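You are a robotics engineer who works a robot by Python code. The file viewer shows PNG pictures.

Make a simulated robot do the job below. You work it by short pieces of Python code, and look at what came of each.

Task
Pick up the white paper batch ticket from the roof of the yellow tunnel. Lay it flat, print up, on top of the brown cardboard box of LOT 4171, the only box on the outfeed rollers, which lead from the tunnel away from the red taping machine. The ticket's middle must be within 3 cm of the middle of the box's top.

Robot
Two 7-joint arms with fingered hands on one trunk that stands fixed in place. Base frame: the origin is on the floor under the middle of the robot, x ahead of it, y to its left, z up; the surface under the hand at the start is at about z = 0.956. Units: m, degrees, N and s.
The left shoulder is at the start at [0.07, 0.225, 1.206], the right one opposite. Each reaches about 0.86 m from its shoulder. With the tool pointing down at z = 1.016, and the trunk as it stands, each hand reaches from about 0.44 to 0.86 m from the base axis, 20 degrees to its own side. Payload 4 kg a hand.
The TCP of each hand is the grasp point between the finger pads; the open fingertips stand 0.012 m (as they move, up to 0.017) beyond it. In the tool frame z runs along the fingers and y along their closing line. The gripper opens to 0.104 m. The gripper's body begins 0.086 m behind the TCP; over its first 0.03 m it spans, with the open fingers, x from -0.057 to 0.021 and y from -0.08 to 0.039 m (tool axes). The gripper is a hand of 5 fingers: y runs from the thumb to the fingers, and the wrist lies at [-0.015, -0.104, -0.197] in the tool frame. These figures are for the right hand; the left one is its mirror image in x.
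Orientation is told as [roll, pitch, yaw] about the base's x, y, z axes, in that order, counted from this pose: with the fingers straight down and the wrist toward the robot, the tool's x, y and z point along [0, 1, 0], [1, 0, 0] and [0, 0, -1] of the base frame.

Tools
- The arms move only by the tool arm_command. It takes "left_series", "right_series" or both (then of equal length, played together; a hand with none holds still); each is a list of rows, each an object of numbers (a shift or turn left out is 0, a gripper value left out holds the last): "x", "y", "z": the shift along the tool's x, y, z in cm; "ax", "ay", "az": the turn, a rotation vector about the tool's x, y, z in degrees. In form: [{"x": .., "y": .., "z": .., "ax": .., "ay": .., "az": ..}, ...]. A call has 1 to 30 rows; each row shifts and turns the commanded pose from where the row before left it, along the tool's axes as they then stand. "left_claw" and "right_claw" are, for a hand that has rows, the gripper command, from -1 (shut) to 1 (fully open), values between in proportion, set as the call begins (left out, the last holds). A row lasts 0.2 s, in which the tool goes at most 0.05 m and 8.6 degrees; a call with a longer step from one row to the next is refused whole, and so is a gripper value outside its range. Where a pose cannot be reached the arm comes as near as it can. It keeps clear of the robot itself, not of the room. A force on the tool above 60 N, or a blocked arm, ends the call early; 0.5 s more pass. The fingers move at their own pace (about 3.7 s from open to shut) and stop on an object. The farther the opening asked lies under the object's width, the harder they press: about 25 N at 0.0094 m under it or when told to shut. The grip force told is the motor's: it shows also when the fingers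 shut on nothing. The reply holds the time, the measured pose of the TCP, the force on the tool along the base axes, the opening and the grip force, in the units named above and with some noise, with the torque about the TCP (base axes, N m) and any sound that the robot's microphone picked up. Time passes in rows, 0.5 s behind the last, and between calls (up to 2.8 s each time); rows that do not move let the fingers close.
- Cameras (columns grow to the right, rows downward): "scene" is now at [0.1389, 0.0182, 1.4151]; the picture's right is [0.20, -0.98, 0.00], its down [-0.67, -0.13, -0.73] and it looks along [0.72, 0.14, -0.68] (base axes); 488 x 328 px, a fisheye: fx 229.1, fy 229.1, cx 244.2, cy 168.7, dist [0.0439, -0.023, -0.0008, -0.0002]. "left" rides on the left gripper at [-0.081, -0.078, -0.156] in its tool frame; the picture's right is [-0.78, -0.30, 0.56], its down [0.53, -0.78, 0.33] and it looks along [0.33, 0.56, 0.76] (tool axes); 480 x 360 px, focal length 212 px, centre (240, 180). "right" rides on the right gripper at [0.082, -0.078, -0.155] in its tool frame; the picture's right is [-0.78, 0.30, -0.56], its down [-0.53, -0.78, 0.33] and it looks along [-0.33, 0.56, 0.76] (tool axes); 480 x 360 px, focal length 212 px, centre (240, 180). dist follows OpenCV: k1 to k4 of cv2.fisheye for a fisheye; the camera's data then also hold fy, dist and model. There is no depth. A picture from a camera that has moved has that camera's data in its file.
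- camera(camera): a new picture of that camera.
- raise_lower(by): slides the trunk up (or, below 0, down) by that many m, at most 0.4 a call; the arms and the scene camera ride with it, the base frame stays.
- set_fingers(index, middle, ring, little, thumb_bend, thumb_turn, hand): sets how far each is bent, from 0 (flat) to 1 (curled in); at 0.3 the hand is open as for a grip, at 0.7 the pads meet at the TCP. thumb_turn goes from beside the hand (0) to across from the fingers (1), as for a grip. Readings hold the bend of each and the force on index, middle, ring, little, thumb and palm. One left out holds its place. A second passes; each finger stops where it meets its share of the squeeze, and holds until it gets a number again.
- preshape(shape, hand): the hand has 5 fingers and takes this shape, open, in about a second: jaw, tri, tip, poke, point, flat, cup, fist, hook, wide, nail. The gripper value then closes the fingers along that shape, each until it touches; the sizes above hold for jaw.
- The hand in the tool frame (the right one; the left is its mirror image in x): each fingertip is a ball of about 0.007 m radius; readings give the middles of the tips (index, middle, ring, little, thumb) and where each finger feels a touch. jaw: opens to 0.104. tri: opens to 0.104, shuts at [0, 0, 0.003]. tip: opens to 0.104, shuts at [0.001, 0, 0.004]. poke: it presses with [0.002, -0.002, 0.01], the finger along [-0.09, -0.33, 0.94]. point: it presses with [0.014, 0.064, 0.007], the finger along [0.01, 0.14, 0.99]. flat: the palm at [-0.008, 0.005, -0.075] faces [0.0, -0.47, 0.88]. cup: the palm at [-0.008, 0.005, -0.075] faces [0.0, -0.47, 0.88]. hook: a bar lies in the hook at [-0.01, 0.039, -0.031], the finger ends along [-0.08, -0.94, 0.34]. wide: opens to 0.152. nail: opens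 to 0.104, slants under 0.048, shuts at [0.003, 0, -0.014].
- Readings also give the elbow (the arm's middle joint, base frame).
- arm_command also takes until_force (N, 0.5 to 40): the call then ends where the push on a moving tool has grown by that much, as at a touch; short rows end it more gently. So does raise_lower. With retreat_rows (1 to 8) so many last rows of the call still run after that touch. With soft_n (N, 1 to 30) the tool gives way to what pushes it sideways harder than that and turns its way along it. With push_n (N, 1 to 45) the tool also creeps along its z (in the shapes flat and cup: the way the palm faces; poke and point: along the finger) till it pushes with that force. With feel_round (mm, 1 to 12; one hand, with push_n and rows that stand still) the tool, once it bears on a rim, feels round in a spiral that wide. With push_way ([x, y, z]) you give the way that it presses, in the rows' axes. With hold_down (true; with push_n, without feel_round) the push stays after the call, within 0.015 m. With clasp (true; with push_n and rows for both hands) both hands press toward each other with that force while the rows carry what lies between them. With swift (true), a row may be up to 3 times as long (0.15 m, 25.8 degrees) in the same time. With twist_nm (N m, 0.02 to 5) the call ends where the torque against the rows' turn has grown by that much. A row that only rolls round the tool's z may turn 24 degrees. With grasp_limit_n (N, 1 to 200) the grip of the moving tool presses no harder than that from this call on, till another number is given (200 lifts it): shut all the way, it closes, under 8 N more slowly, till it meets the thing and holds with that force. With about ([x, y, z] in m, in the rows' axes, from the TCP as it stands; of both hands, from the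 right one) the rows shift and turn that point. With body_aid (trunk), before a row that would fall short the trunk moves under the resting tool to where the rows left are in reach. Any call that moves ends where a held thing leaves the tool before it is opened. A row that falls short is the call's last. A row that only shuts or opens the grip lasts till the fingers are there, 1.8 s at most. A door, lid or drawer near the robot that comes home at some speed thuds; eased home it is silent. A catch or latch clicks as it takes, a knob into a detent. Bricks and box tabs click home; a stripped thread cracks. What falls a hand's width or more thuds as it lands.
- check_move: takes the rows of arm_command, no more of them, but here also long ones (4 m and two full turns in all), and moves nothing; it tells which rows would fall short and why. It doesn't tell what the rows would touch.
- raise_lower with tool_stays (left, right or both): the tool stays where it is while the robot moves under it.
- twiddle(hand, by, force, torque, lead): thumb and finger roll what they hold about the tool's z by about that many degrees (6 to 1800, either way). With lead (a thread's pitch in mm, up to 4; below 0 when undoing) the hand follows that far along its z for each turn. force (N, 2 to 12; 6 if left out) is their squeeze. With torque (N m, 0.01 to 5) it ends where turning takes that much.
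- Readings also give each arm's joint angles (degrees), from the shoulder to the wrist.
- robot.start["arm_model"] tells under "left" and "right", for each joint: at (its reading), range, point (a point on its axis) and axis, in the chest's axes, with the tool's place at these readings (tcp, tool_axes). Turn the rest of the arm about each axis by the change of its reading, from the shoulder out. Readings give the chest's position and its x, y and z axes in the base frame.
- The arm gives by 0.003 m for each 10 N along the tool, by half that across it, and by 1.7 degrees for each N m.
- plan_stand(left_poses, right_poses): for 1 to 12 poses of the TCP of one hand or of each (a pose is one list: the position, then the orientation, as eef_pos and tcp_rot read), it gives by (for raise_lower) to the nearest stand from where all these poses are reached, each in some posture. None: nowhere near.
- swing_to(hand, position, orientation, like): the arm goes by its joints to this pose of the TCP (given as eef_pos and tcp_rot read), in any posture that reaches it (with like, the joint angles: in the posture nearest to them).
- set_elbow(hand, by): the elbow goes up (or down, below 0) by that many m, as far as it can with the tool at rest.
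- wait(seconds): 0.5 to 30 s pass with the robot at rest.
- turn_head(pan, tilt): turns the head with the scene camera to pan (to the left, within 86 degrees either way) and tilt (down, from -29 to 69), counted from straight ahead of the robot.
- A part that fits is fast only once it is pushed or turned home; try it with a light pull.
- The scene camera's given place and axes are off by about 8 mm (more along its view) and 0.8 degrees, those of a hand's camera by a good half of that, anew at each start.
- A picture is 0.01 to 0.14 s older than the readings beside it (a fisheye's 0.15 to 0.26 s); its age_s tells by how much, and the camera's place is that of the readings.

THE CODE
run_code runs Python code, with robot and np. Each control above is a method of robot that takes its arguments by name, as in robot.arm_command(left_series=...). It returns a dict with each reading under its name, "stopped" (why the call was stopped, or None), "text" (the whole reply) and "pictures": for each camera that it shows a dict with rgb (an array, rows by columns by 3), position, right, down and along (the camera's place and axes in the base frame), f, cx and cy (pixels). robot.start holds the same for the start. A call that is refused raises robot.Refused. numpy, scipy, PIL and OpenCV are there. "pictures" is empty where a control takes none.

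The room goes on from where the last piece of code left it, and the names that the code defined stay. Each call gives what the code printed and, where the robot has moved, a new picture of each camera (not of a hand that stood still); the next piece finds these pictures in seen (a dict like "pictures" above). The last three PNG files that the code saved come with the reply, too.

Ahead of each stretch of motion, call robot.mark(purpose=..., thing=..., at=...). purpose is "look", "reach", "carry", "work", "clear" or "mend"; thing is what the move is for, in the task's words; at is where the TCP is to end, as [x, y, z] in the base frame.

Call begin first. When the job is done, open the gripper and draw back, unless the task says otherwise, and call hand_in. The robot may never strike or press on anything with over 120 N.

Request:
begin()

```text
The code runs in /workdir/runs/start0.
t: 0.0
left_eef_pos: [0.3077, 0.4654, 1.269]
left_tcp_rot: [0.1, 0.0, 0.0]
left_ft_force: [-0.4, 0.2, 0.4]
left_ft_torque: [0.01, 0.02, 0.0]
left_width: 0.1037
left_grasp_force: 0.2
left_shape: jaw
left_bend: [0.3, 0.3, 0.3, 0.3, 0.3, 0.97]
left_finger forces: [0.0, 0.0, 0.0, 0.0, 0.0, 0.1]
left_fingertips: [[-0.0055, 0.058, 0.0029], [0.01, 0.0589, 0.004], [0.0281, 0.0595, -0.0005], [0.0435, 0.057, -0.0184], [0.0, -0.0597, 0.0017]]
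left_joint angles: [-20.5, 85.0, 83.9, 113.0, 98.2, -115.2, 19.9]
left_elbow: [0.068, 0.5588, 1.1958]
right_eef_pos: [0.4357, 0.067, 1.3099]
right_tcp_rot: [0.0, 0.1, 0.1]
right_ft_force: [0.7, -0.2, 0.3]
right_ft_torque: [0.01, -0.01, -0.01]
right_width: 0.1038
right_grasp_force: 0.1
right_shape: jaw
right_bend: [0.3, 0.3, 0.3, 0.3, 0.3, 0.97]
right_finger forces: [0.1, 0.1, 0.0, 0.0, 0.0, 0.0]
right_fingertips: [[0.006, 0.0575, 0.0031], [-0.0112, 0.0596, 0.0041], [-0.0282, 0.0587, 0.001], [-0.0428, 0.057, -0.0189], [0.0004, -0.0589, 0.002]]
right_joint angles: [127.3, 6.5, -75.7, 88.7, -89.9, 104.3, -97.7]
right_elbow: [0.3292, -0.2403, 1.4098]
trunk travel left (down, up): [-0.701, 0.239]
chest position: [-0.0003, 0.0011, 1.2054]
chest axes: [[1.0, 0.0004, -0.0001], [-0.0004, 1.0, -0.0002], [0.0001, 0.0002, 1.0]]
head pan, tilt: [11.3, 43.1]
at 0 s; pictures: scene, right, left
```

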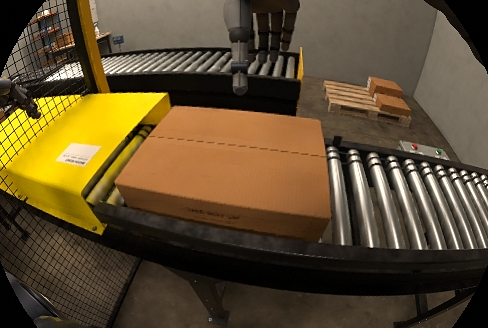

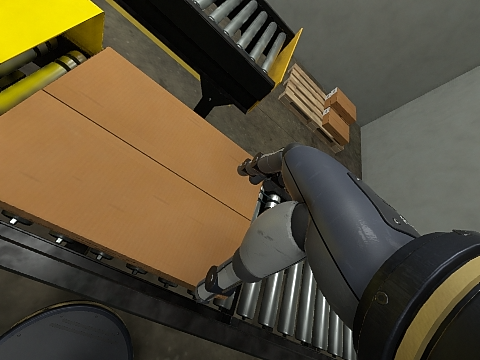

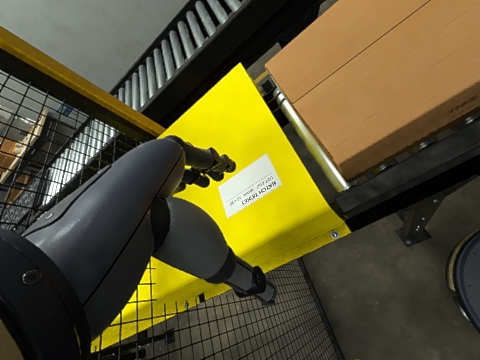

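```python
import numpy as np, cv2
from PIL import Image
S=robot.start
print(S.keys())
for k,p in S['pictures'].items():
    print(k,{a:b for a,b in p.items() if a!='rgb'})
    im=Image.fromarray(np.array(p['rgb']).astype(np.uint8)); im=im.resize((im.width*3,im.height*3),Image.LANCZOS); im.save(f'{k}_0.png')
print(S['arm_model'])
print([m for m in dir(robot) if not m.startswith('_')])
```

```text
dict_keys(['stopped', 'text', 't', 'left_eef_pos', 'left_tcp_rot', 'left_ft_force', 'left_ft_torque', 'left_width', 'left_grasp_force', 'left_shape', 'left_bend', 'left_finger forces', 'left_fingertips', 'left_joint angles', 'left_elbow', 'right_eef_pos', 'right_tcp_rot', 'right_ft_force', 'right_ft_torque', 'right_width', 'right_grasp_force', 'right_shape', 'right_bend', 'right_finger forces', 'right_fingertips', 'right_joint angles', 'right_elbow', 'trunk travel left (down, up)', 'chest position', 'chest axes', 'head pan, tilt', 'pictures', 'arm_model'])
scene {'position': array([0.1389, 0.0182, 1.4151]), 'right': array([ 1.965e-01, -9.805e-01,  2.000e-04]), 'down': array([-0.6701, -0.1345, -0.73  ]), 'along': array([ 0.7158,  0.1433, -0.6835]), 'f': 229.1, 'cx': 244.2, 'cy': 168.7, 'fy': 229.1, 'dist': array([ 0.0439, -0.023 , -0.0008, -0.0002]), 'model': 'fisheye', 'age_s': 0.166}
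right {'position': array([0.3582, 0.1496, 1.465 ]), 'right': array([ 0.297 , -0.7761,  0.5563]), 'down': array([-0.7767, -0.5353, -0.3321]), 'along': array([ 0.5556, -0.3334, -0.7617]), 'f': 212.1, 'cx': 240.0, 'cy': 180.0, 'age_s': 0.032}
left {'position': array([0.2295, 0.3819, 1.4243]), 'right': array([-0.2968, -0.7758, -0.5568]), 'down': array([-0.7769,  0.5353, -0.3315]), 'along': array([ 0.5553,  0.3342, -0.7615]), 'f': 212.1, 'cx': 240.0, 'cy': 180.0, 'age_s': 0.042}
{'left': {'at': [-20.5, 85.01, 83.86, 112.96, 98.19, -115.17, 19.91], 'range': [[-66.0, 170.0], [-23.0, 147.0], [-147.0, 147.0], [2.0, 144.0], [-164.0, 164.0], [-115.0, 115.0], [-172.0, 172.0]], 'point': [[0.0698, 0.1547, 0.0001], [0.0698, 0.2247, 0.0001], [0.0668, 0.3234, -0.0079], [0.0687, 0.5552, -0.0089], [0.1137, 0.5436, 0.081], [0.2029, 0.4784, 0.2605], [0.236, 0.4784, 0.2166]], 'axis': [[0.0, -1.0, -0.0002], [0.9367, 0.0001, -0.3501], [0.0305, -0.9962, 0.0813], [0.894, -0.0092, -0.448], [-0.4235, 0.3092, -0.8515], [-0.2722, -0.94, -0.2059], [-0.6019, -0.0006, 0.7986]], 'slides': [False, False, False, False, False, False, False], 'tcp': [0.3074, 0.4636, 0.0633], 'tool_axes': [[0.0002, 1.0, 0.001], [1.0, -0.0002, 0.0001], [0.0001, 0.001, -1.0]]}, 'right': {'at': [127.34, 6.49, -75.71, 88.71, -89.92, 104.32, -97.75], 'range': [[-66.0, 170.0], [-23.0, 147.0], [-147.0, 147.0], [2.0, 144.0], [-164.0, 164.0], [-115.0, 115.0], [-172.0, 172.0]], 'point': [[0.0698, -0.1553, 0.0], [0.0698, -0.2253, 0.0], [0.148, -0.2365, 0.0597], [0.3292, -0.2434, 0.2042], [0.3406, -0.1508, 0.2435], [0.3311, 0.0515, 0.3018], [0.3642, 0.0516, 0.2579]], 'axis': [[0.0, -1.0, -0.0002], [0.6067, 0.0002, -0.7949], [0.7898, -0.1132, 0.6028], [-0.6101, -0.2454, 0.7534], [-0.0449, 0.96, 0.2764], [-0.7919, 0.1344, -0.5956], [0.6011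, 0.0005, -0.7992]], 'slides': [False, False, False, False, False, False, False], 'tcp': [0.4354, 0.0666, 0.1045], 'tool_axes': [[-0.0007, 1.0, 0.0002], [1.0, 0.0007, -0.0009], [-0.0009, 0.0002, -1.0]]}}
['Refused', 'start']
at 0 s; pictures: scene_0.png, right_0.png, left_0.png
```

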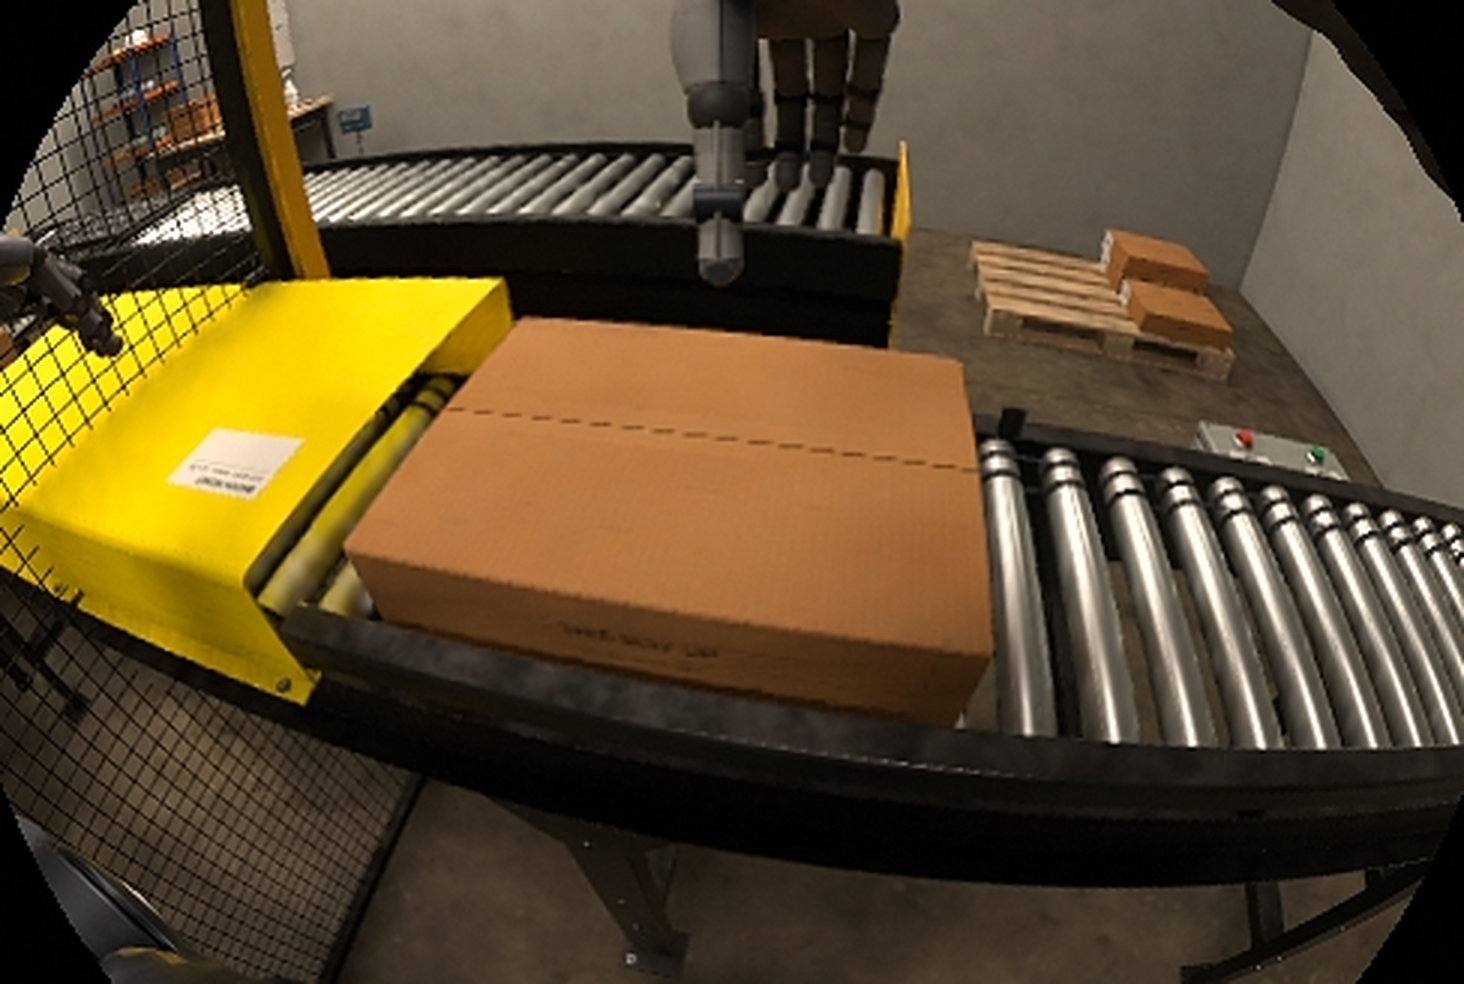

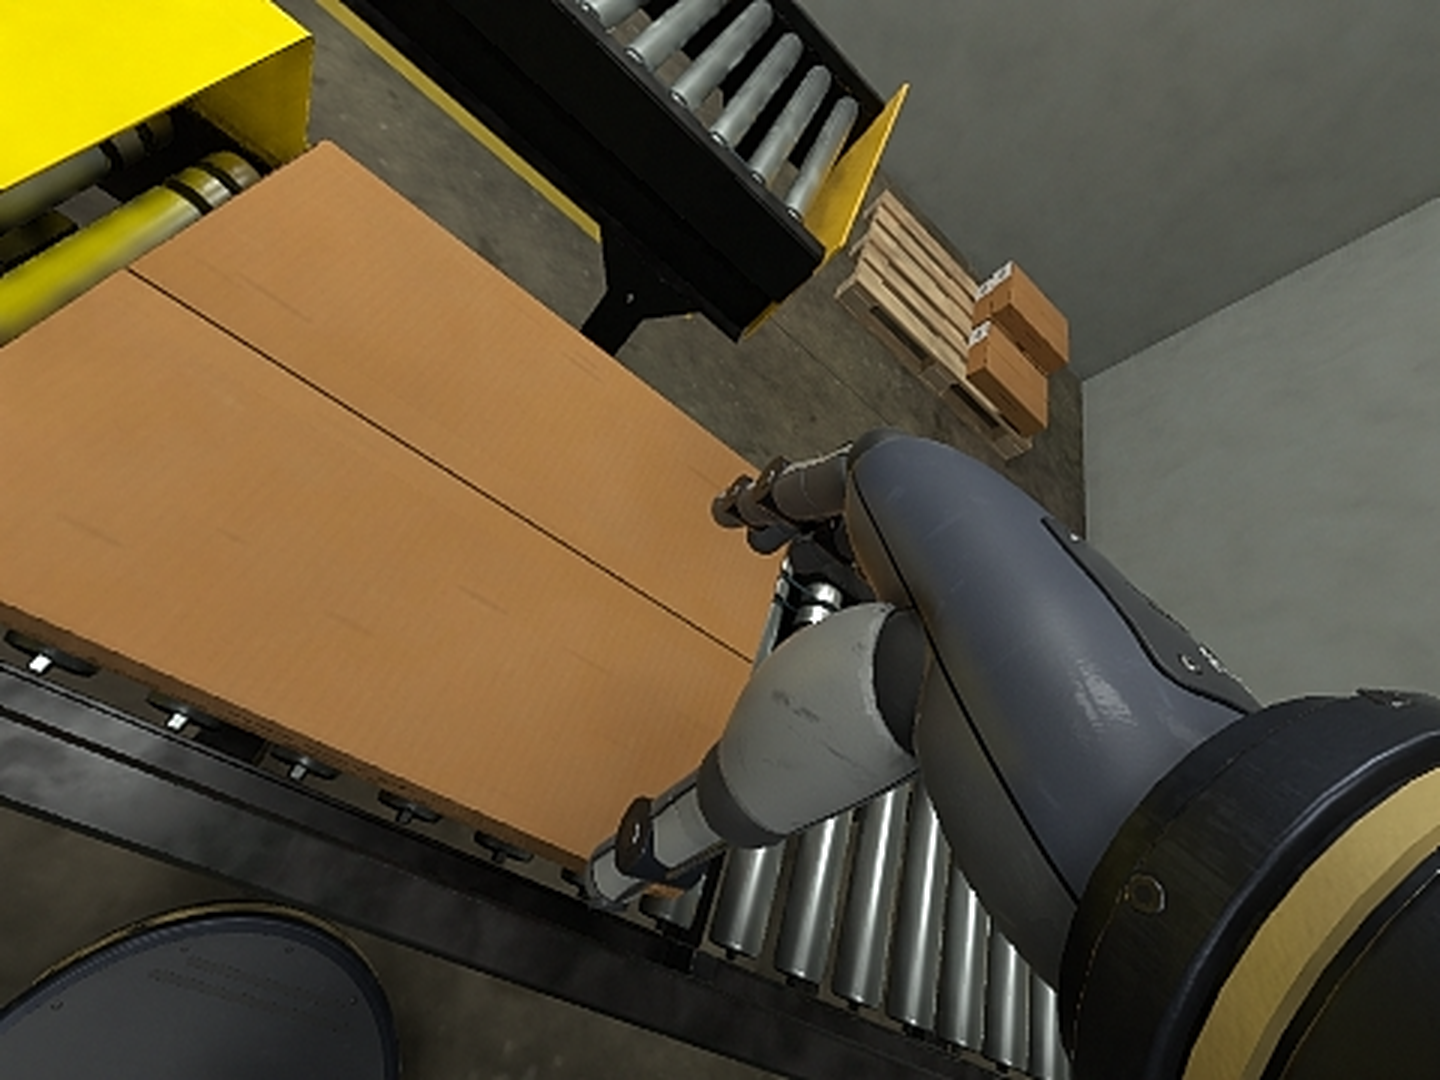

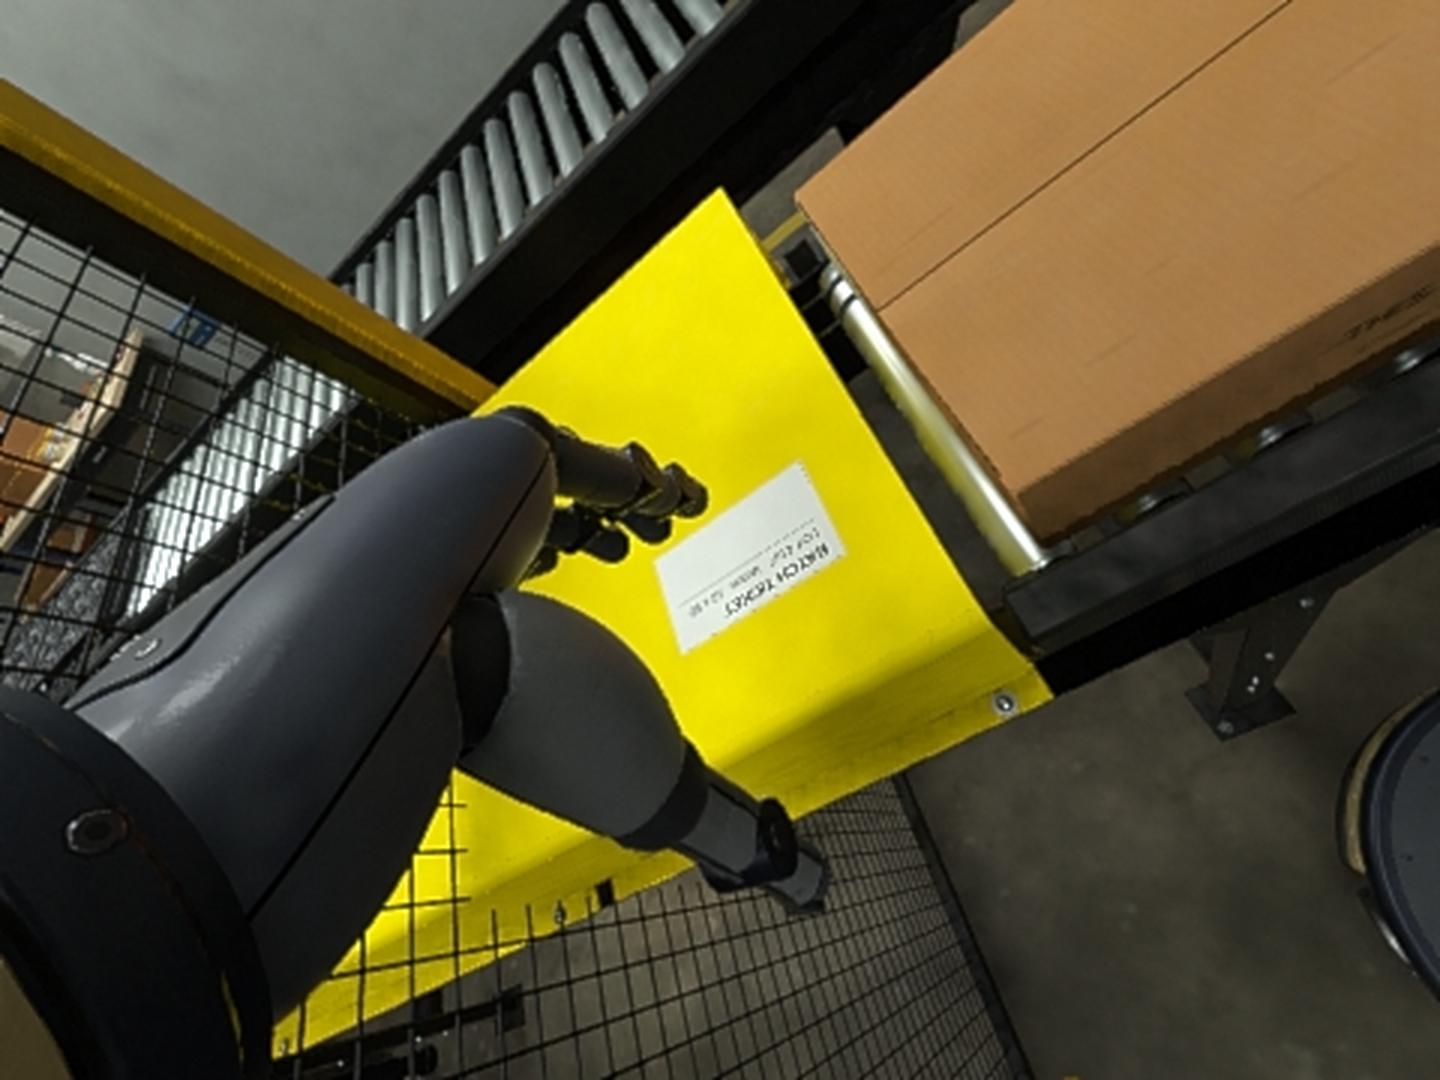

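```python
def ray(p,u,v):
    if p.get('model')=='fisheye':
        K=np.array([[p['f'],0,p['cx']],[0,p['fy'],p['cy']],[0,0,1]])
        x,y=cv2.fisheye.undistortPoints(np.array([[[u,v]]],float),K,np.array(p['dist'],float))[0,0]
    else:
        x,y=(u-p['cx'])/p['f'],(v-p['cy'])/p['f']
    d=x*np.array(p['right'])+y*np.array(p['down'])+np.array(p['along'])
    return np.array(p['position']),d/np.linalg.norm(d)
def proj(p,P):
    P=np.atleast_2d(P)-np.array(p['position'])
    c=np.stack([P@p['right'],P@p['down'],P@p['along']],1)
    if p.get('model')=='fisheye':
        r=np.hypot(c[:,0],c[:,1]); th=np.arctan2(r,c[:,2]); k=p['dist']
        td=th*(1+k[0]*th**2+k[1]*th**4+k[2]*th**6+k[3]*th**8)
        return np.stack([p['f']*td*c[:,0]/r+p['cx'],p['fy']*td*c[:,1]/r+p['cy']],1)
    return np.stack([p['f']*c[:,0]/c[:,2]+p['cx'],p['f']*c[:,1]/c[:,2]+p['cy']],1)
def onz(p,u,v,z):
    o,d=ray(p,u,v); return o+d*(z-o[2])/d[2]
def tri(obs):
    A=np.zeros((3,3));b=np.zeros(3);R=[]
    for p,u,v in obs:
        o,d=ray(p,u,v);M=np.eye(3)-np.outer(d,d);A+=M;b+=M@o;R.append((o,M))
    X=np.linalg.solve(A,b)
    return X,[round(float(np.linalg.norm(M@(X-o))),4) for o,M in R]
def avg(cam,n=6):
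    ps=[robot.camera(camera=cam)['pictures'][cam] for i in range(n)]
    p=dict(ps[-1]); p['rgb']=np.mean([np.array(q['rgb'],float) for q in ps],0)
    for k in ['position','right','down','along']: p[k]=np.mean([q[k] for q in ps],0)
    return p
def crop(p,box,s,name,grid=10):
    x0,y0,x1,y1=box
    a=np.clip(np.array(p['rgb']),0,255).astype(np.uint8)[y0:y1,x0:x1]
    a=cv2.resize(a,None,fx=s,fy=s,interpolation=cv2.INTER_CUBIC)
    if grid:
        for x in range((x0//grid+1)*grid,x1,grid):
            X=int((x-x0+.5)*s); cv2.line(a,(X,0),(X,10),(255,0,0),1); cv2.putText(a,str(x),(X-12,22),0,.4,(255,0,0),1)
        for y in range((y0//grid+1)*grid,y1,grid):
            Y=int((y-y0+.5)*s); cv2.line(a,(0,Y),(10,Y),(255,0,0),1); cv2.putText(a,str(y),(12,Y+4),0,.4,(255,0,0),1)
    Image.fromarray(a).save(name)
np.set_printoptions(precision=4,suppress=True)
P0={c:avg(c) for c in ['scene','left','right']}
sc,L,Rr=P0['scene'],P0['left'],P0['right']
def t3(u,v): return ((u+.5)/3-.5,(v+.5)/3-.5)
for name,obs in {
 'tk far right':[(sc,304,438),(L,801,459)],
 'tk near right':[(sc,258,499),(L,846,555)],
 'tk near left':[(sc,165,484),(L,682,655)],
 'tk far left':[(sc,214,428),(L,654,560)],
 'roof far right':[(sc,502,278),(L,721,186),(Rr,312,37)],
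 'roof near right':[(sc,243,583),(L,988,620)],
 'box far left':[(sc,523,317),(L,795,195),(Rr,326,139)],
 'box near left':[(sc,345,546),(L,1017,493)],
 'box seam left':[(sc,446,409),(L,879,311),(Rr,127,269)],
 'box seam right':[(sc,978,470),(Rr,753,663)],
}.items():
    print(name,*tri([(p,*t3(u,v)) for p,u,v in obs]))
crop(L,(200,135,300,235),10,'a.png'); crop(sc,(40,125,120,205),12,'b.png')
```

```text
tk far right [0.4686 0.4478 1.1152] [0.0025, 0.0025]
tk near right [0.4021 0.4526 1.1045] [0.0019, 0.0019]
tk near left [0.3957 0.5715 1.1117] [0.0057, 0.0057]
tk far left [0.4655 0.5664 1.1188] [0.0044, 0.0044]
roof far right [0.7623 0.3989 1.1141] [0.0048, 0.0022, 0.0064]
roof near right [0.3296 0.4062 1.1003] [0.0043, 0.0043]
box far left [0.7174 0.3563 1.0915] [0.0032, 0.0017, 0.0038]
box near left [0.3911 0.3593 1.0832] [0.0013, 0.0013]
box seam left [0.56   0.3593 1.0858] [0.0035, 0.0003, 0.0035]
box seam right [ 0.566  -0.0872  1.0783] [0.0058, 0.0058]
at 0 s; pictures: a.png, b.png
```

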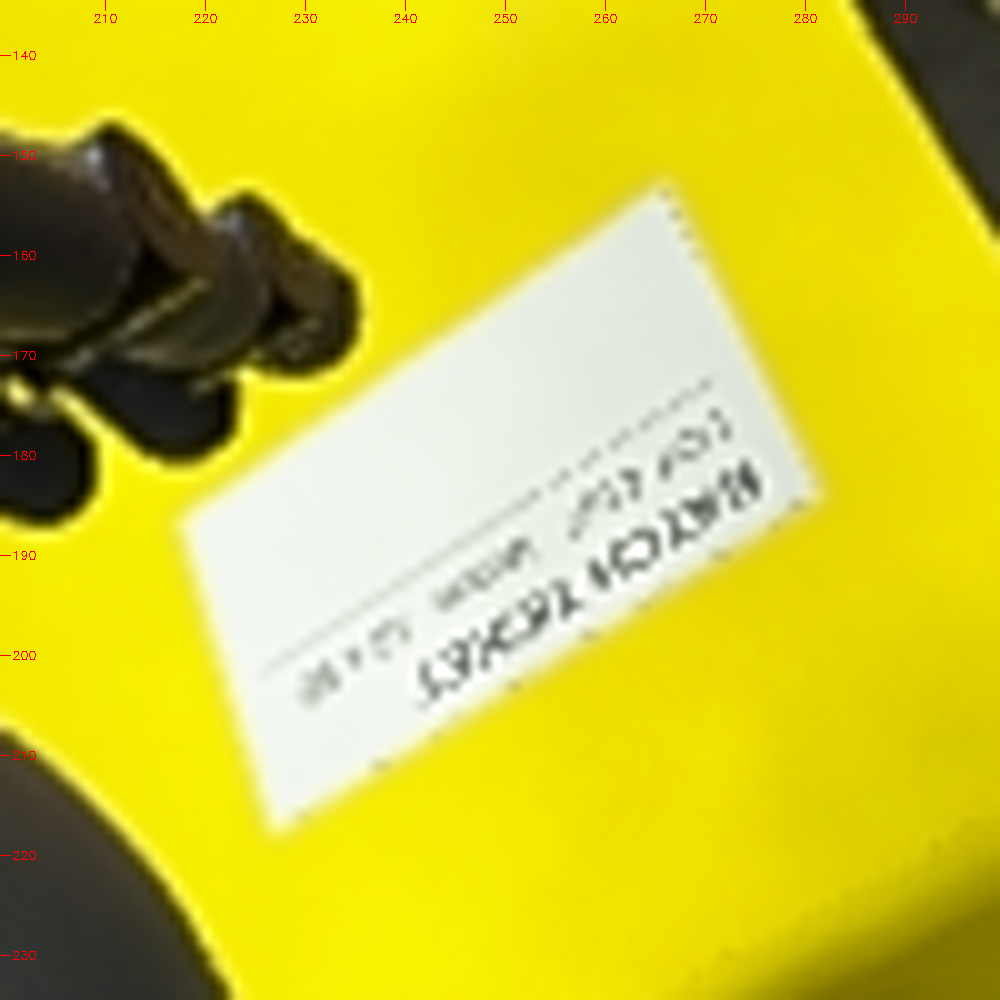

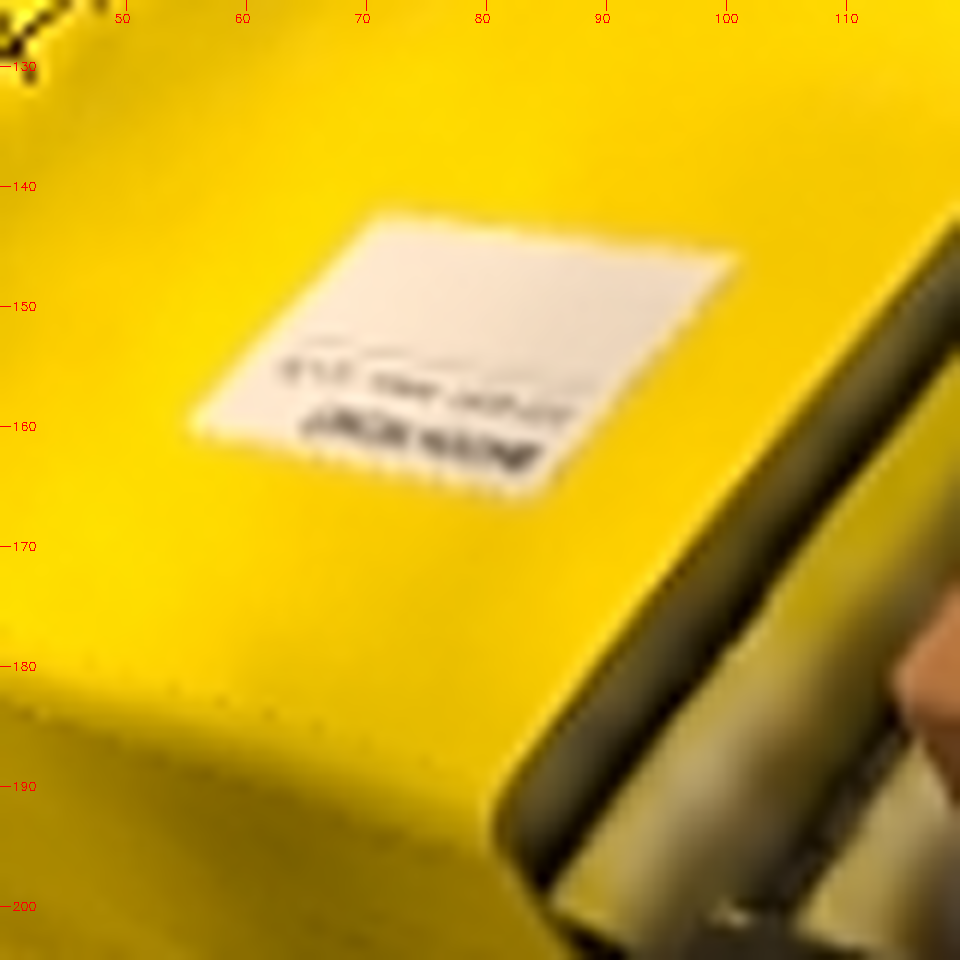

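```python
crop(L,(225,40,375,250),6,'a.png'); crop(sc,(70,80,200,245),8,'b.png'); crop(sc,(290,105,360,250),8,'c.png')
```

```text
at 0 s; pictures: a.png, b.png, c.png
```

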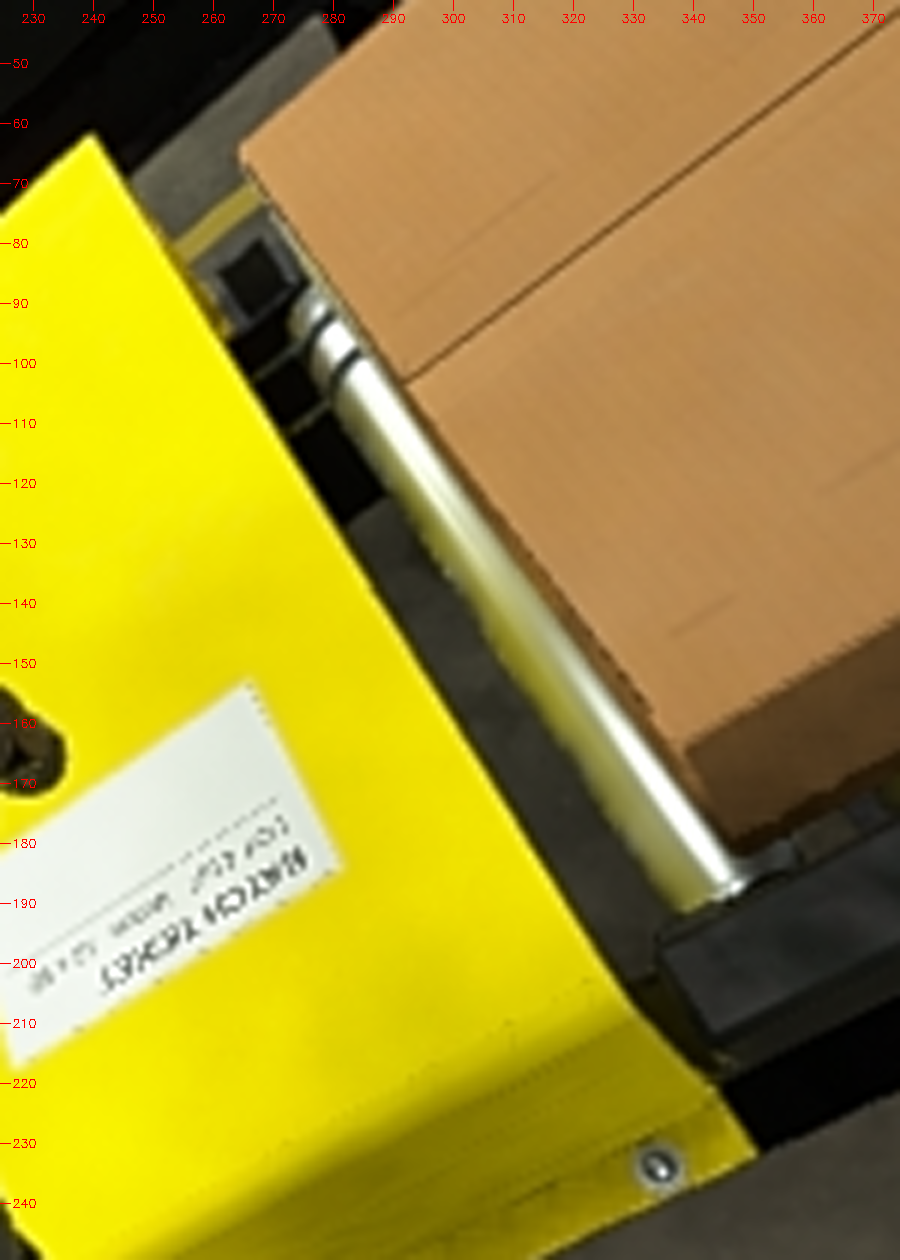

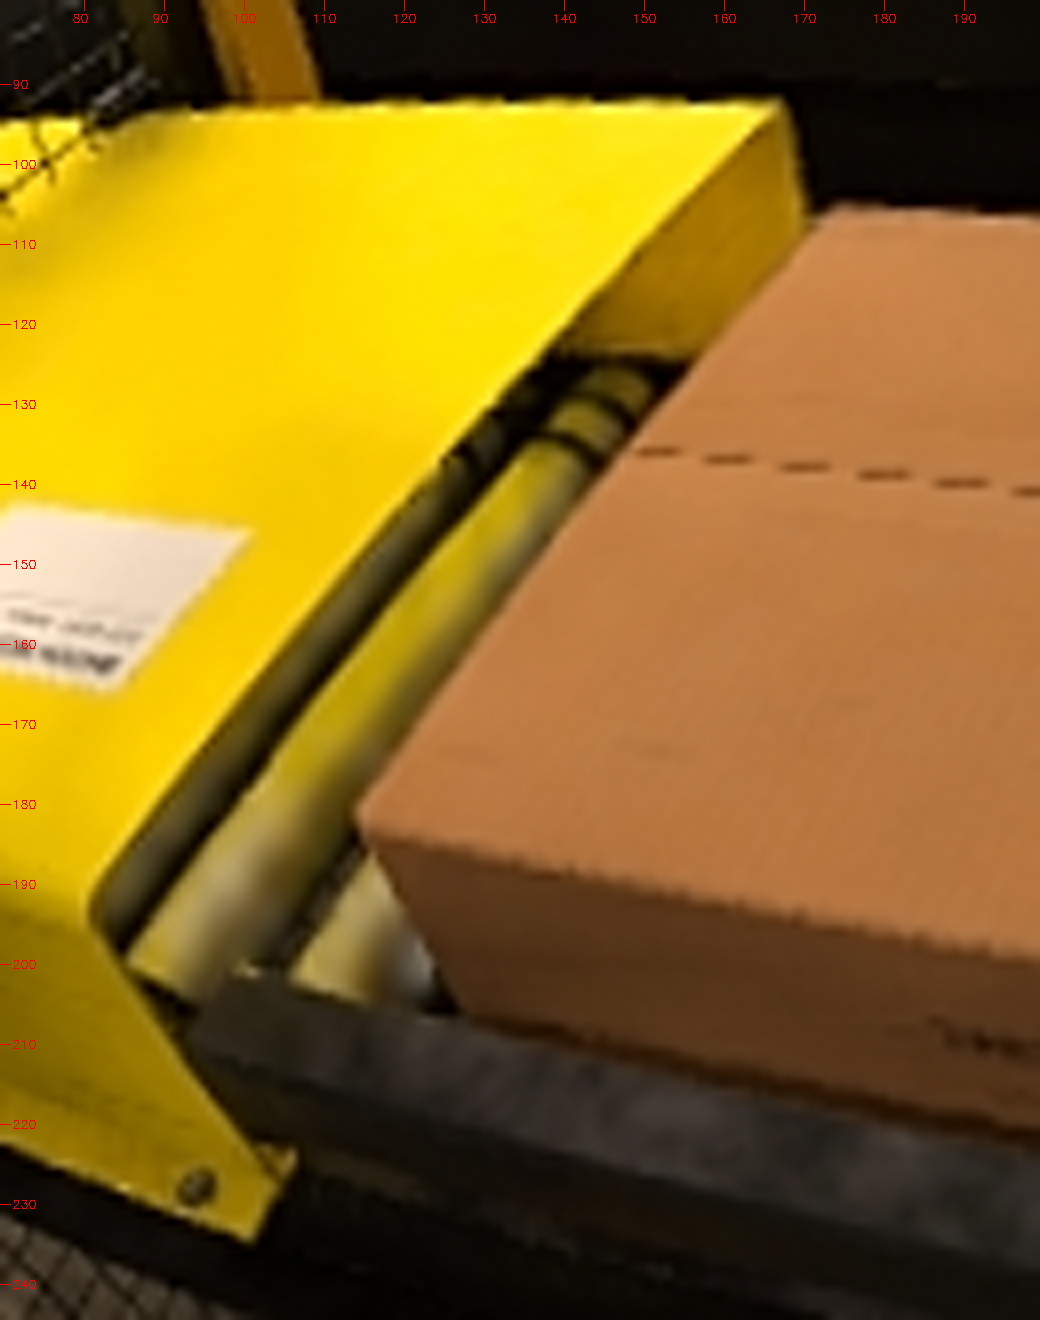

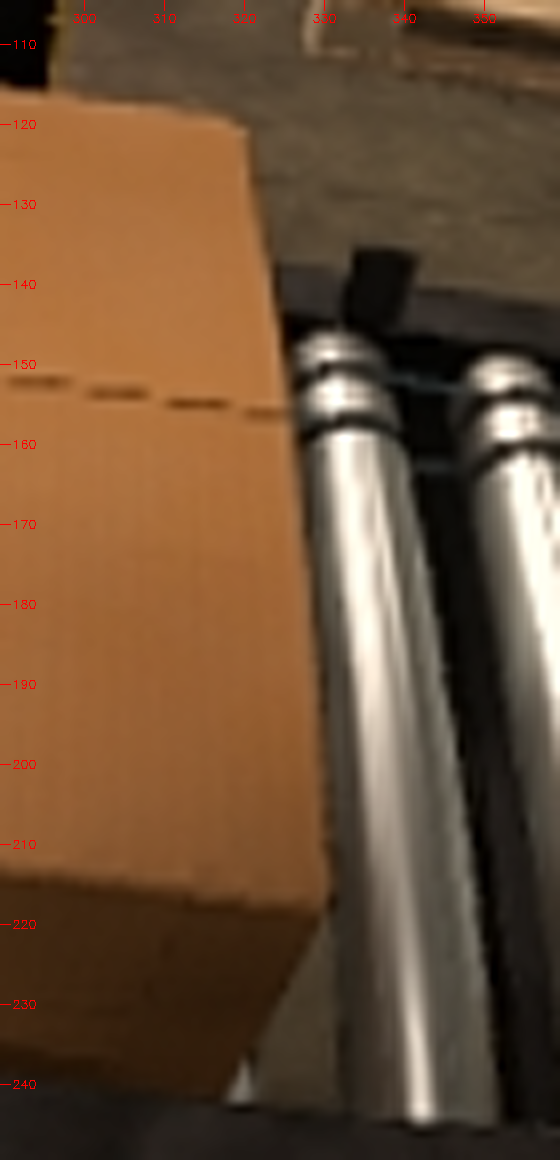

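```python
crop(Rr,(0,0,130,130),8,'a.png'); crop(Rr,(180,150,290,320),7,'b.png'); crop(sc,(0,70,120,328),5,'c.png')
```

```text
at 0 s; pictures: a.png, b.png, c.png
```

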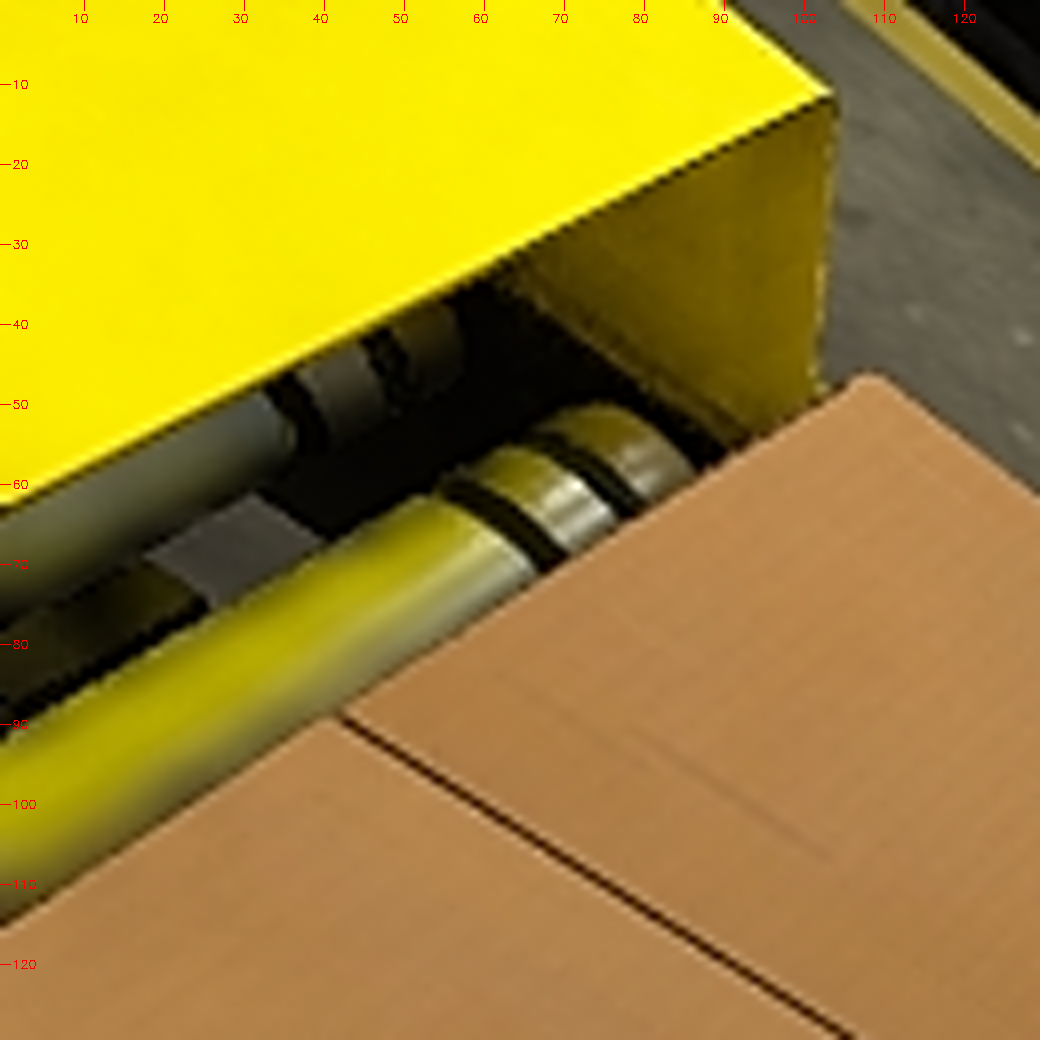

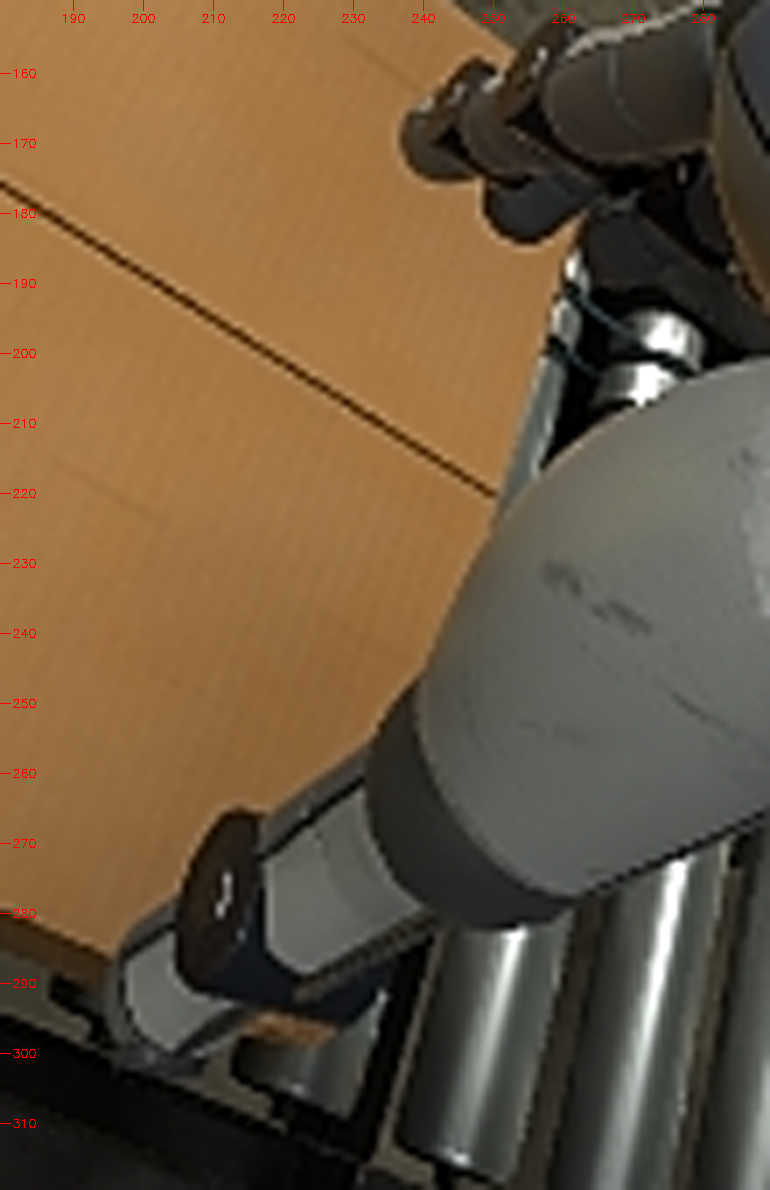

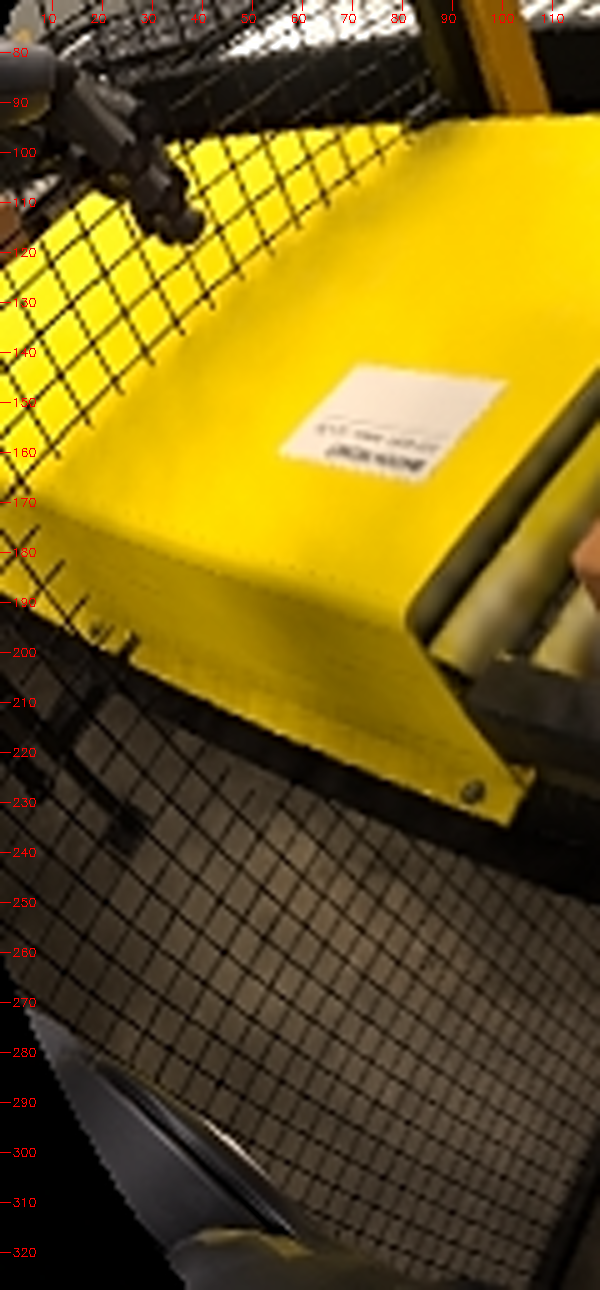

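```python
from scipy.optimize import least_squares
from scipy.spatial.transform import Rotation as Rot
def adj(p,d):
    q=dict(p); R=Rot.from_rotvec(d[3:]).as_matrix()
    q['position']=np.array(p['position'])+d[:3]
    for k in ['right','down','along']: q[k]=R@np.array(p[k])
    return q
def rect(c,a,b,th,z):
    u=np.array([np.cos(th),np.sin(th),0]);v=np.array([-np.sin(th),np.cos(th),0])
    return lambda i,j: np.array([c[0],c[1],z])+u*a/2*i+v*b/2*j
def line_res(p,A,B,uv):
    pts=proj(p,A[None]+np.linspace(-.1,1.1,200)[:,None]*(B-A)[None]); i=np.clip(np.argmin(np.linalg.norm(pts-uv,axis=1)),0,198)
    d=pts[i+1]-pts[i]; d/=np.linalg.norm(d); e=np.array(uv)-pts[i]; return d[0]*e[1]-d[1]*e[0]
def res(x,show=False):
    s,l,r=adj(sc,x[0:6]),adj(L,x[6:12]),adj(Rr,x[12:18])
    zr,zb=x[18:20]
    T=rect(x[20:22],x[22],x[23],x[24],zr); B=rect(x[25:27],x[27],x[28],x[29],zb)
    xn,xf,ye,th=x[30:34]
    u=np.array([np.cos(th),np.sin(th),0]);v=np.array([-np.sin(th),np.cos(th),0])
    N=np.array([xn,ye,zr]);F=N+u*(xf-xn)
    bolt=x[34:37];fl=x[37:40];rail=x[40:43]
    o=[(s,T(1,-1),(101.3,145.6)),(s,T(-1,-1),(84.7,166)),(s,T(-1,1),(54.8,160.3)),(s,T(1,1),(71,142.2)),
       (l,T(1,-1),(266.5,152.3)),(l,T(-1,-1),(282,184.2)),(l,T(-1,1),(226.8,218.3)),(l,T(1,1),(217.2,186.3)),
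       (s,B(1,1),(173.5,104.7)),(s,B(-1,1),(113.7,182)),(s,B(0,1),(147.5,135.6)),(s,B(1,-1),(320.3,119.5)),(s,B(0,-1),(326,156.4)),(s,B(-1,-1),(330.7,218)),
       (l,B(1,1),(264,64)),(l,B(0,1),(292,103.6)),(l,B(-1,1),(338.3,164.5)),
       (r,B(1,1),(108.3,45.3)),(r,B(0,1),(41.3,88.6)),(r,B(0,-1),(250.4,220.3)),
       (s,F,(167.5,91.6)),(l,F,(240,60.8)),(r,F,(104.5,11)),
       (s,bolt,(94,227.8)),(l,bolt,(334.3,233.8)),(s,fl,(101,234.7)),(l,fl,(351,231.8)),(s,rail,(98,200.5)),(l,rail,(334.5,195.5))]
    e=[]
    for p,X,uv in o: e+=list((proj(p,X)[0]-uv)/.6)
    for p,A_,B_,uv in [(l,N,F,(299.5,157)),(l,N,F,(323,195.5)),(s,N,F,(82,189.3)),(s,N,F,(124,138.5)),(r,N,F,(0,62.5)),(s,F,F+.4*v,(100,92.6)),(l,F,F+.4*v,(166.3,128.7)),(r,B(-1,1),B(-1,-1),(180,279.5)),(l,B(0,1),B(0,-1),(429,0))]:
        e.append(line_res(p,A_,B_,uv)/.7)
    e+=list((proj(s,N)[0]-(79.7,193))/1.0)
    if show: print(np.round(e,1))
    pr=list(x[0:3]/.006)+list(x[3:6]/np.radians(.6))+list(x[6:9]/.003)+list(x[9:12]/np.radians(.35))+list(x[12:15]/.003)+list(x[15:18]/np.radians(.35))
    return np.array(e+pr)
x0=np.r_[np.zeros(18),1.11,1.085,.433,.51,.07,.12,0,.555,.135,.33,.445,0,.33,.76,.4,0,.32,.42,1.0,.3,.4,1,.37,.4,1]
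sol=least_squares(res,x0,x_scale=.01); x=sol.x; res(x,True)
sd=np.sqrt(np.diag(np.linalg.inv(sol.jac.T@sol.jac)))
print('cams',x[:18].reshape(3,6)); print('z roof, box',x[18:20],sd[18:20]); print('ticket',x[20:25],sd[20:25]); print('box',x[25:30],sd[25:30]); print('roof',x[30:34],sd[30:34]); print(x[34:].reshape(3,3))
BA=x.copy(); s_,l_,r_=adj(sc,x[0:6]),adj(L,x[6:12]),adj(Rr,x[12:18])
for uv in [(30,142),(48,126),(70,106),(10,161)]: print('fence on roof',onz(s_,*uv,x[18]+.005),onz(s_,*uv,x[18]+.02))
for uv in [(420,790),(322,980)]: print('fence floor',onz(s_,*t3(*uv),0.0),onz(s_,*t3(*uv),0.15))
for uv in [(900,775),(1035,1075)]: print('fence floor L',onz(l_,*t3(*uv),0.0),onz(l_,*t3(*uv),0.15))
print('fence clip',tri([(s_,25,199),(l_,*t3(605,893))]))
```

```text
[ 0.8  0.3 -1.1  0.5 -0.7 -0.3  0.5 -0.2 -0.5  0.2  0.2 -0.8 -0.1 -0.4
  0.4  0.5  0.8  0.4 -1.2  0.6  0.7  0.8 -0.1 -0.9 -1.   0.7  0.3 -0.3
 -0.7  0.4  1.3 -0.1 -1.1 -1.   0.3 -0.6 -0.4  0.6  0.7  0.4  0.6  0.6
  0.  -0.  -0.1 -0.3 -0.1  0.2 -0.  -0.1  0.  -0.   0.   0.   1.1 -1.7
  0.4  1.4  0.2 -0.1 -0.3  0.6 -0.2 -0.1  0.3 -0.  -0.1 -0.1 -0.1]
cams [[ 0.0098  0.0033 -0.006  -0.0046  0.0147 -0.0116]
 [ 0.0004  0.002  -0.0021  0.0009  0.0059  0.0039]
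 [-0.0029 -0.0028  0.0036 -0.0054 -0.0029  0.0009]]
z roof, box [1.0923 1.0705] [0.0059 0.0061]
ticket [ 0.4475  0.5204  0.0776  0.1293 -0.003 ] [0.0039 0.005  0.0017 0.0025 0.0087]
box [ 0.5688  0.1343  0.3448  0.4561 -0.0005] [0.0053 0.0032 0.0055 0.007  0.0044]
roof [ 0.3348  0.791   0.4076 -0.005 ] [0.0036 0.009  0.0035 0.0051]
[[0.322  0.4371 0.9633]
 [0.3129 0.4087 0.9587]
 [0.3595 0.3953 1.045 ]]
fence on roof [0.4587 0.7986 1.0973] [0.4438 0.7612 1.1123]
fence on roof [0.5486 0.7896 1.0973] [0.5294 0.7527 1.1123]
fence on roof [0.6805 0.7976 1.0973] [0.6549 0.7602 1.1123]
fence on roof [0.3623 0.8138 1.0973] [0.352  0.7757 1.1123]
fence floor [0.552  0.8121 0.    ] [0.5091 0.7279 0.15  ]
fence floor [0.0612 0.8569 0.    ] [0.0705 0.768  0.15  ]
fence floor L [0.4742 0.8136 0.    ] [0.4484 0.7683 0.15  ]
fence floor L [-0.0436  0.8182  0.    ] [-0.0148  0.7724  0.15  ]
fence clip (array([0.3234, 0.808 , 0.9596]), [0.0007, 0.0007])
at 0 s; pictures: none, as the robot has not moved
```

```python
def xzline(p,uv):
    o,d=ray(p,*uv); return o[[0,2]],d[[0,2]]/-d[2]
for nm,p,uv in [('s far',s_,(125,206.3)),('s near',s_,(120,219)),('l far',l_,(360,183)),('l near',l_,(360,204)),('r far',r_,t3(300,800)),('r mid',r_,t3(300,830)),('r near',r_,t3(300,895))]:
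    o,d=xzline(p,uv); print(nm,[(z,round(float(o[0]+d[0]*(o[1]-z)),3)) for z in (.96,.98,1.0,1.02,1.04)])
R0=np.array([[0,1,0],[1,0,0],[0,0,-1.]]).T
def Rm(rpy): return Rot.from_euler('xyz',rpy,degrees=True).as_matrix()@R0
def rpy_of(R): return Rot.from_matrix(R@R0.T).as_euler('xyz',degrees=True)
def Ra(alpha,yaw=0): return Rm([0,alpha-90,yaw])
def rows_from(poses,cur):
    rows=[];p,R=cur
    for q,Q in poses:
        d=R.T@(np.array(q)-p)*100; a=Rot.from_matrix(R.T@Q).as_rotvec(degrees=True)
        rows.append(dict(zip(['x','y','z','ax','ay','az'],[float(v) for v in np.r_[d,a]]))); p,R=np.array(q),Q
    return rows
cur=(np.array(S['left_eef_pos']),Rm(S['left_tcp_rot']))
print(Ra(15))
FT=np.array([.0025,.0585,.0035])
def at_tip(tip,R,off=FT): return (np.array(tip)-R@off,R)
poses=[at_tip([.44,.52,1.13],Ra(75)),at_tip([.44,.52,1.099],Ra(75)),at_tip([.39,.51,1.099],Ra(50)),at_tip([.34,.50,1.099],Ra(20)),([.322,.50,1.092],Ra(12)),([.322,.50,1.15],Ra(12)),([.45,.3,1.17],Ra(25,-15)),([.545,.14,1.11],Ra(35,-25))]
print(robot.check_move(left_series=rows_from(poses,cur))['text'])
crop(Rr,(0,190,240,360),6,'a.png',20)
```

```text
s far [(0.96, 0.409), (0.98, 0.398), (1.0, 0.386), (1.02, 0.374), (1.04, 0.363)]
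s near [(0.96, 0.369), (0.98, 0.36), (1.0, 0.35), (1.02, 0.34), (1.04, 0.33)]
l far [(0.96, 0.388), (0.98, 0.381), (1.0, 0.374), (1.02, 0.367), (1.04, 0.361)]
l near [(0.96, 0.351), (0.98, 0.346), (1.0, 0.341), (1.02, 0.336), (1.04, 0.33)]
r far [(0.96, 0.374), (0.98, 0.373), (1.0, 0.373), (1.02, 0.372), (1.04, 0.371)]
r mid [(0.96, 0.359), (0.98, 0.359), (1.0, 0.359), (1.02, 0.359), (1.04, 0.359)]
r near [(0.96, 0.329), (0.98, 0.33), (1.0, 0.331), (1.02, 0.332), (1.04, 0.333)]
[[ 0.      0.2588  0.9659]
 [ 1.      0.      0.    ]
 [ 0.      0.9659 -0.2588]]
left hand would fall short: row 7, 8 (row 7: joint 4 at its end (1 is at the shoulder); short by 0.069 m and 6.0 degrees; another posture of the arm reaches the last pose; with body_aid the robot looks for a place from which the rows are in reach)
left fingertips at the last pose, as now bent (base frame): [[0.575, 0.118, 1.156], [0.583, 0.132, 1.156], [0.588, 0.149, 1.159], [0.578, 0.17, 1.168], [0.516, 0.152, 1.06]]
at 0 s; pictures: scene, a.png
```

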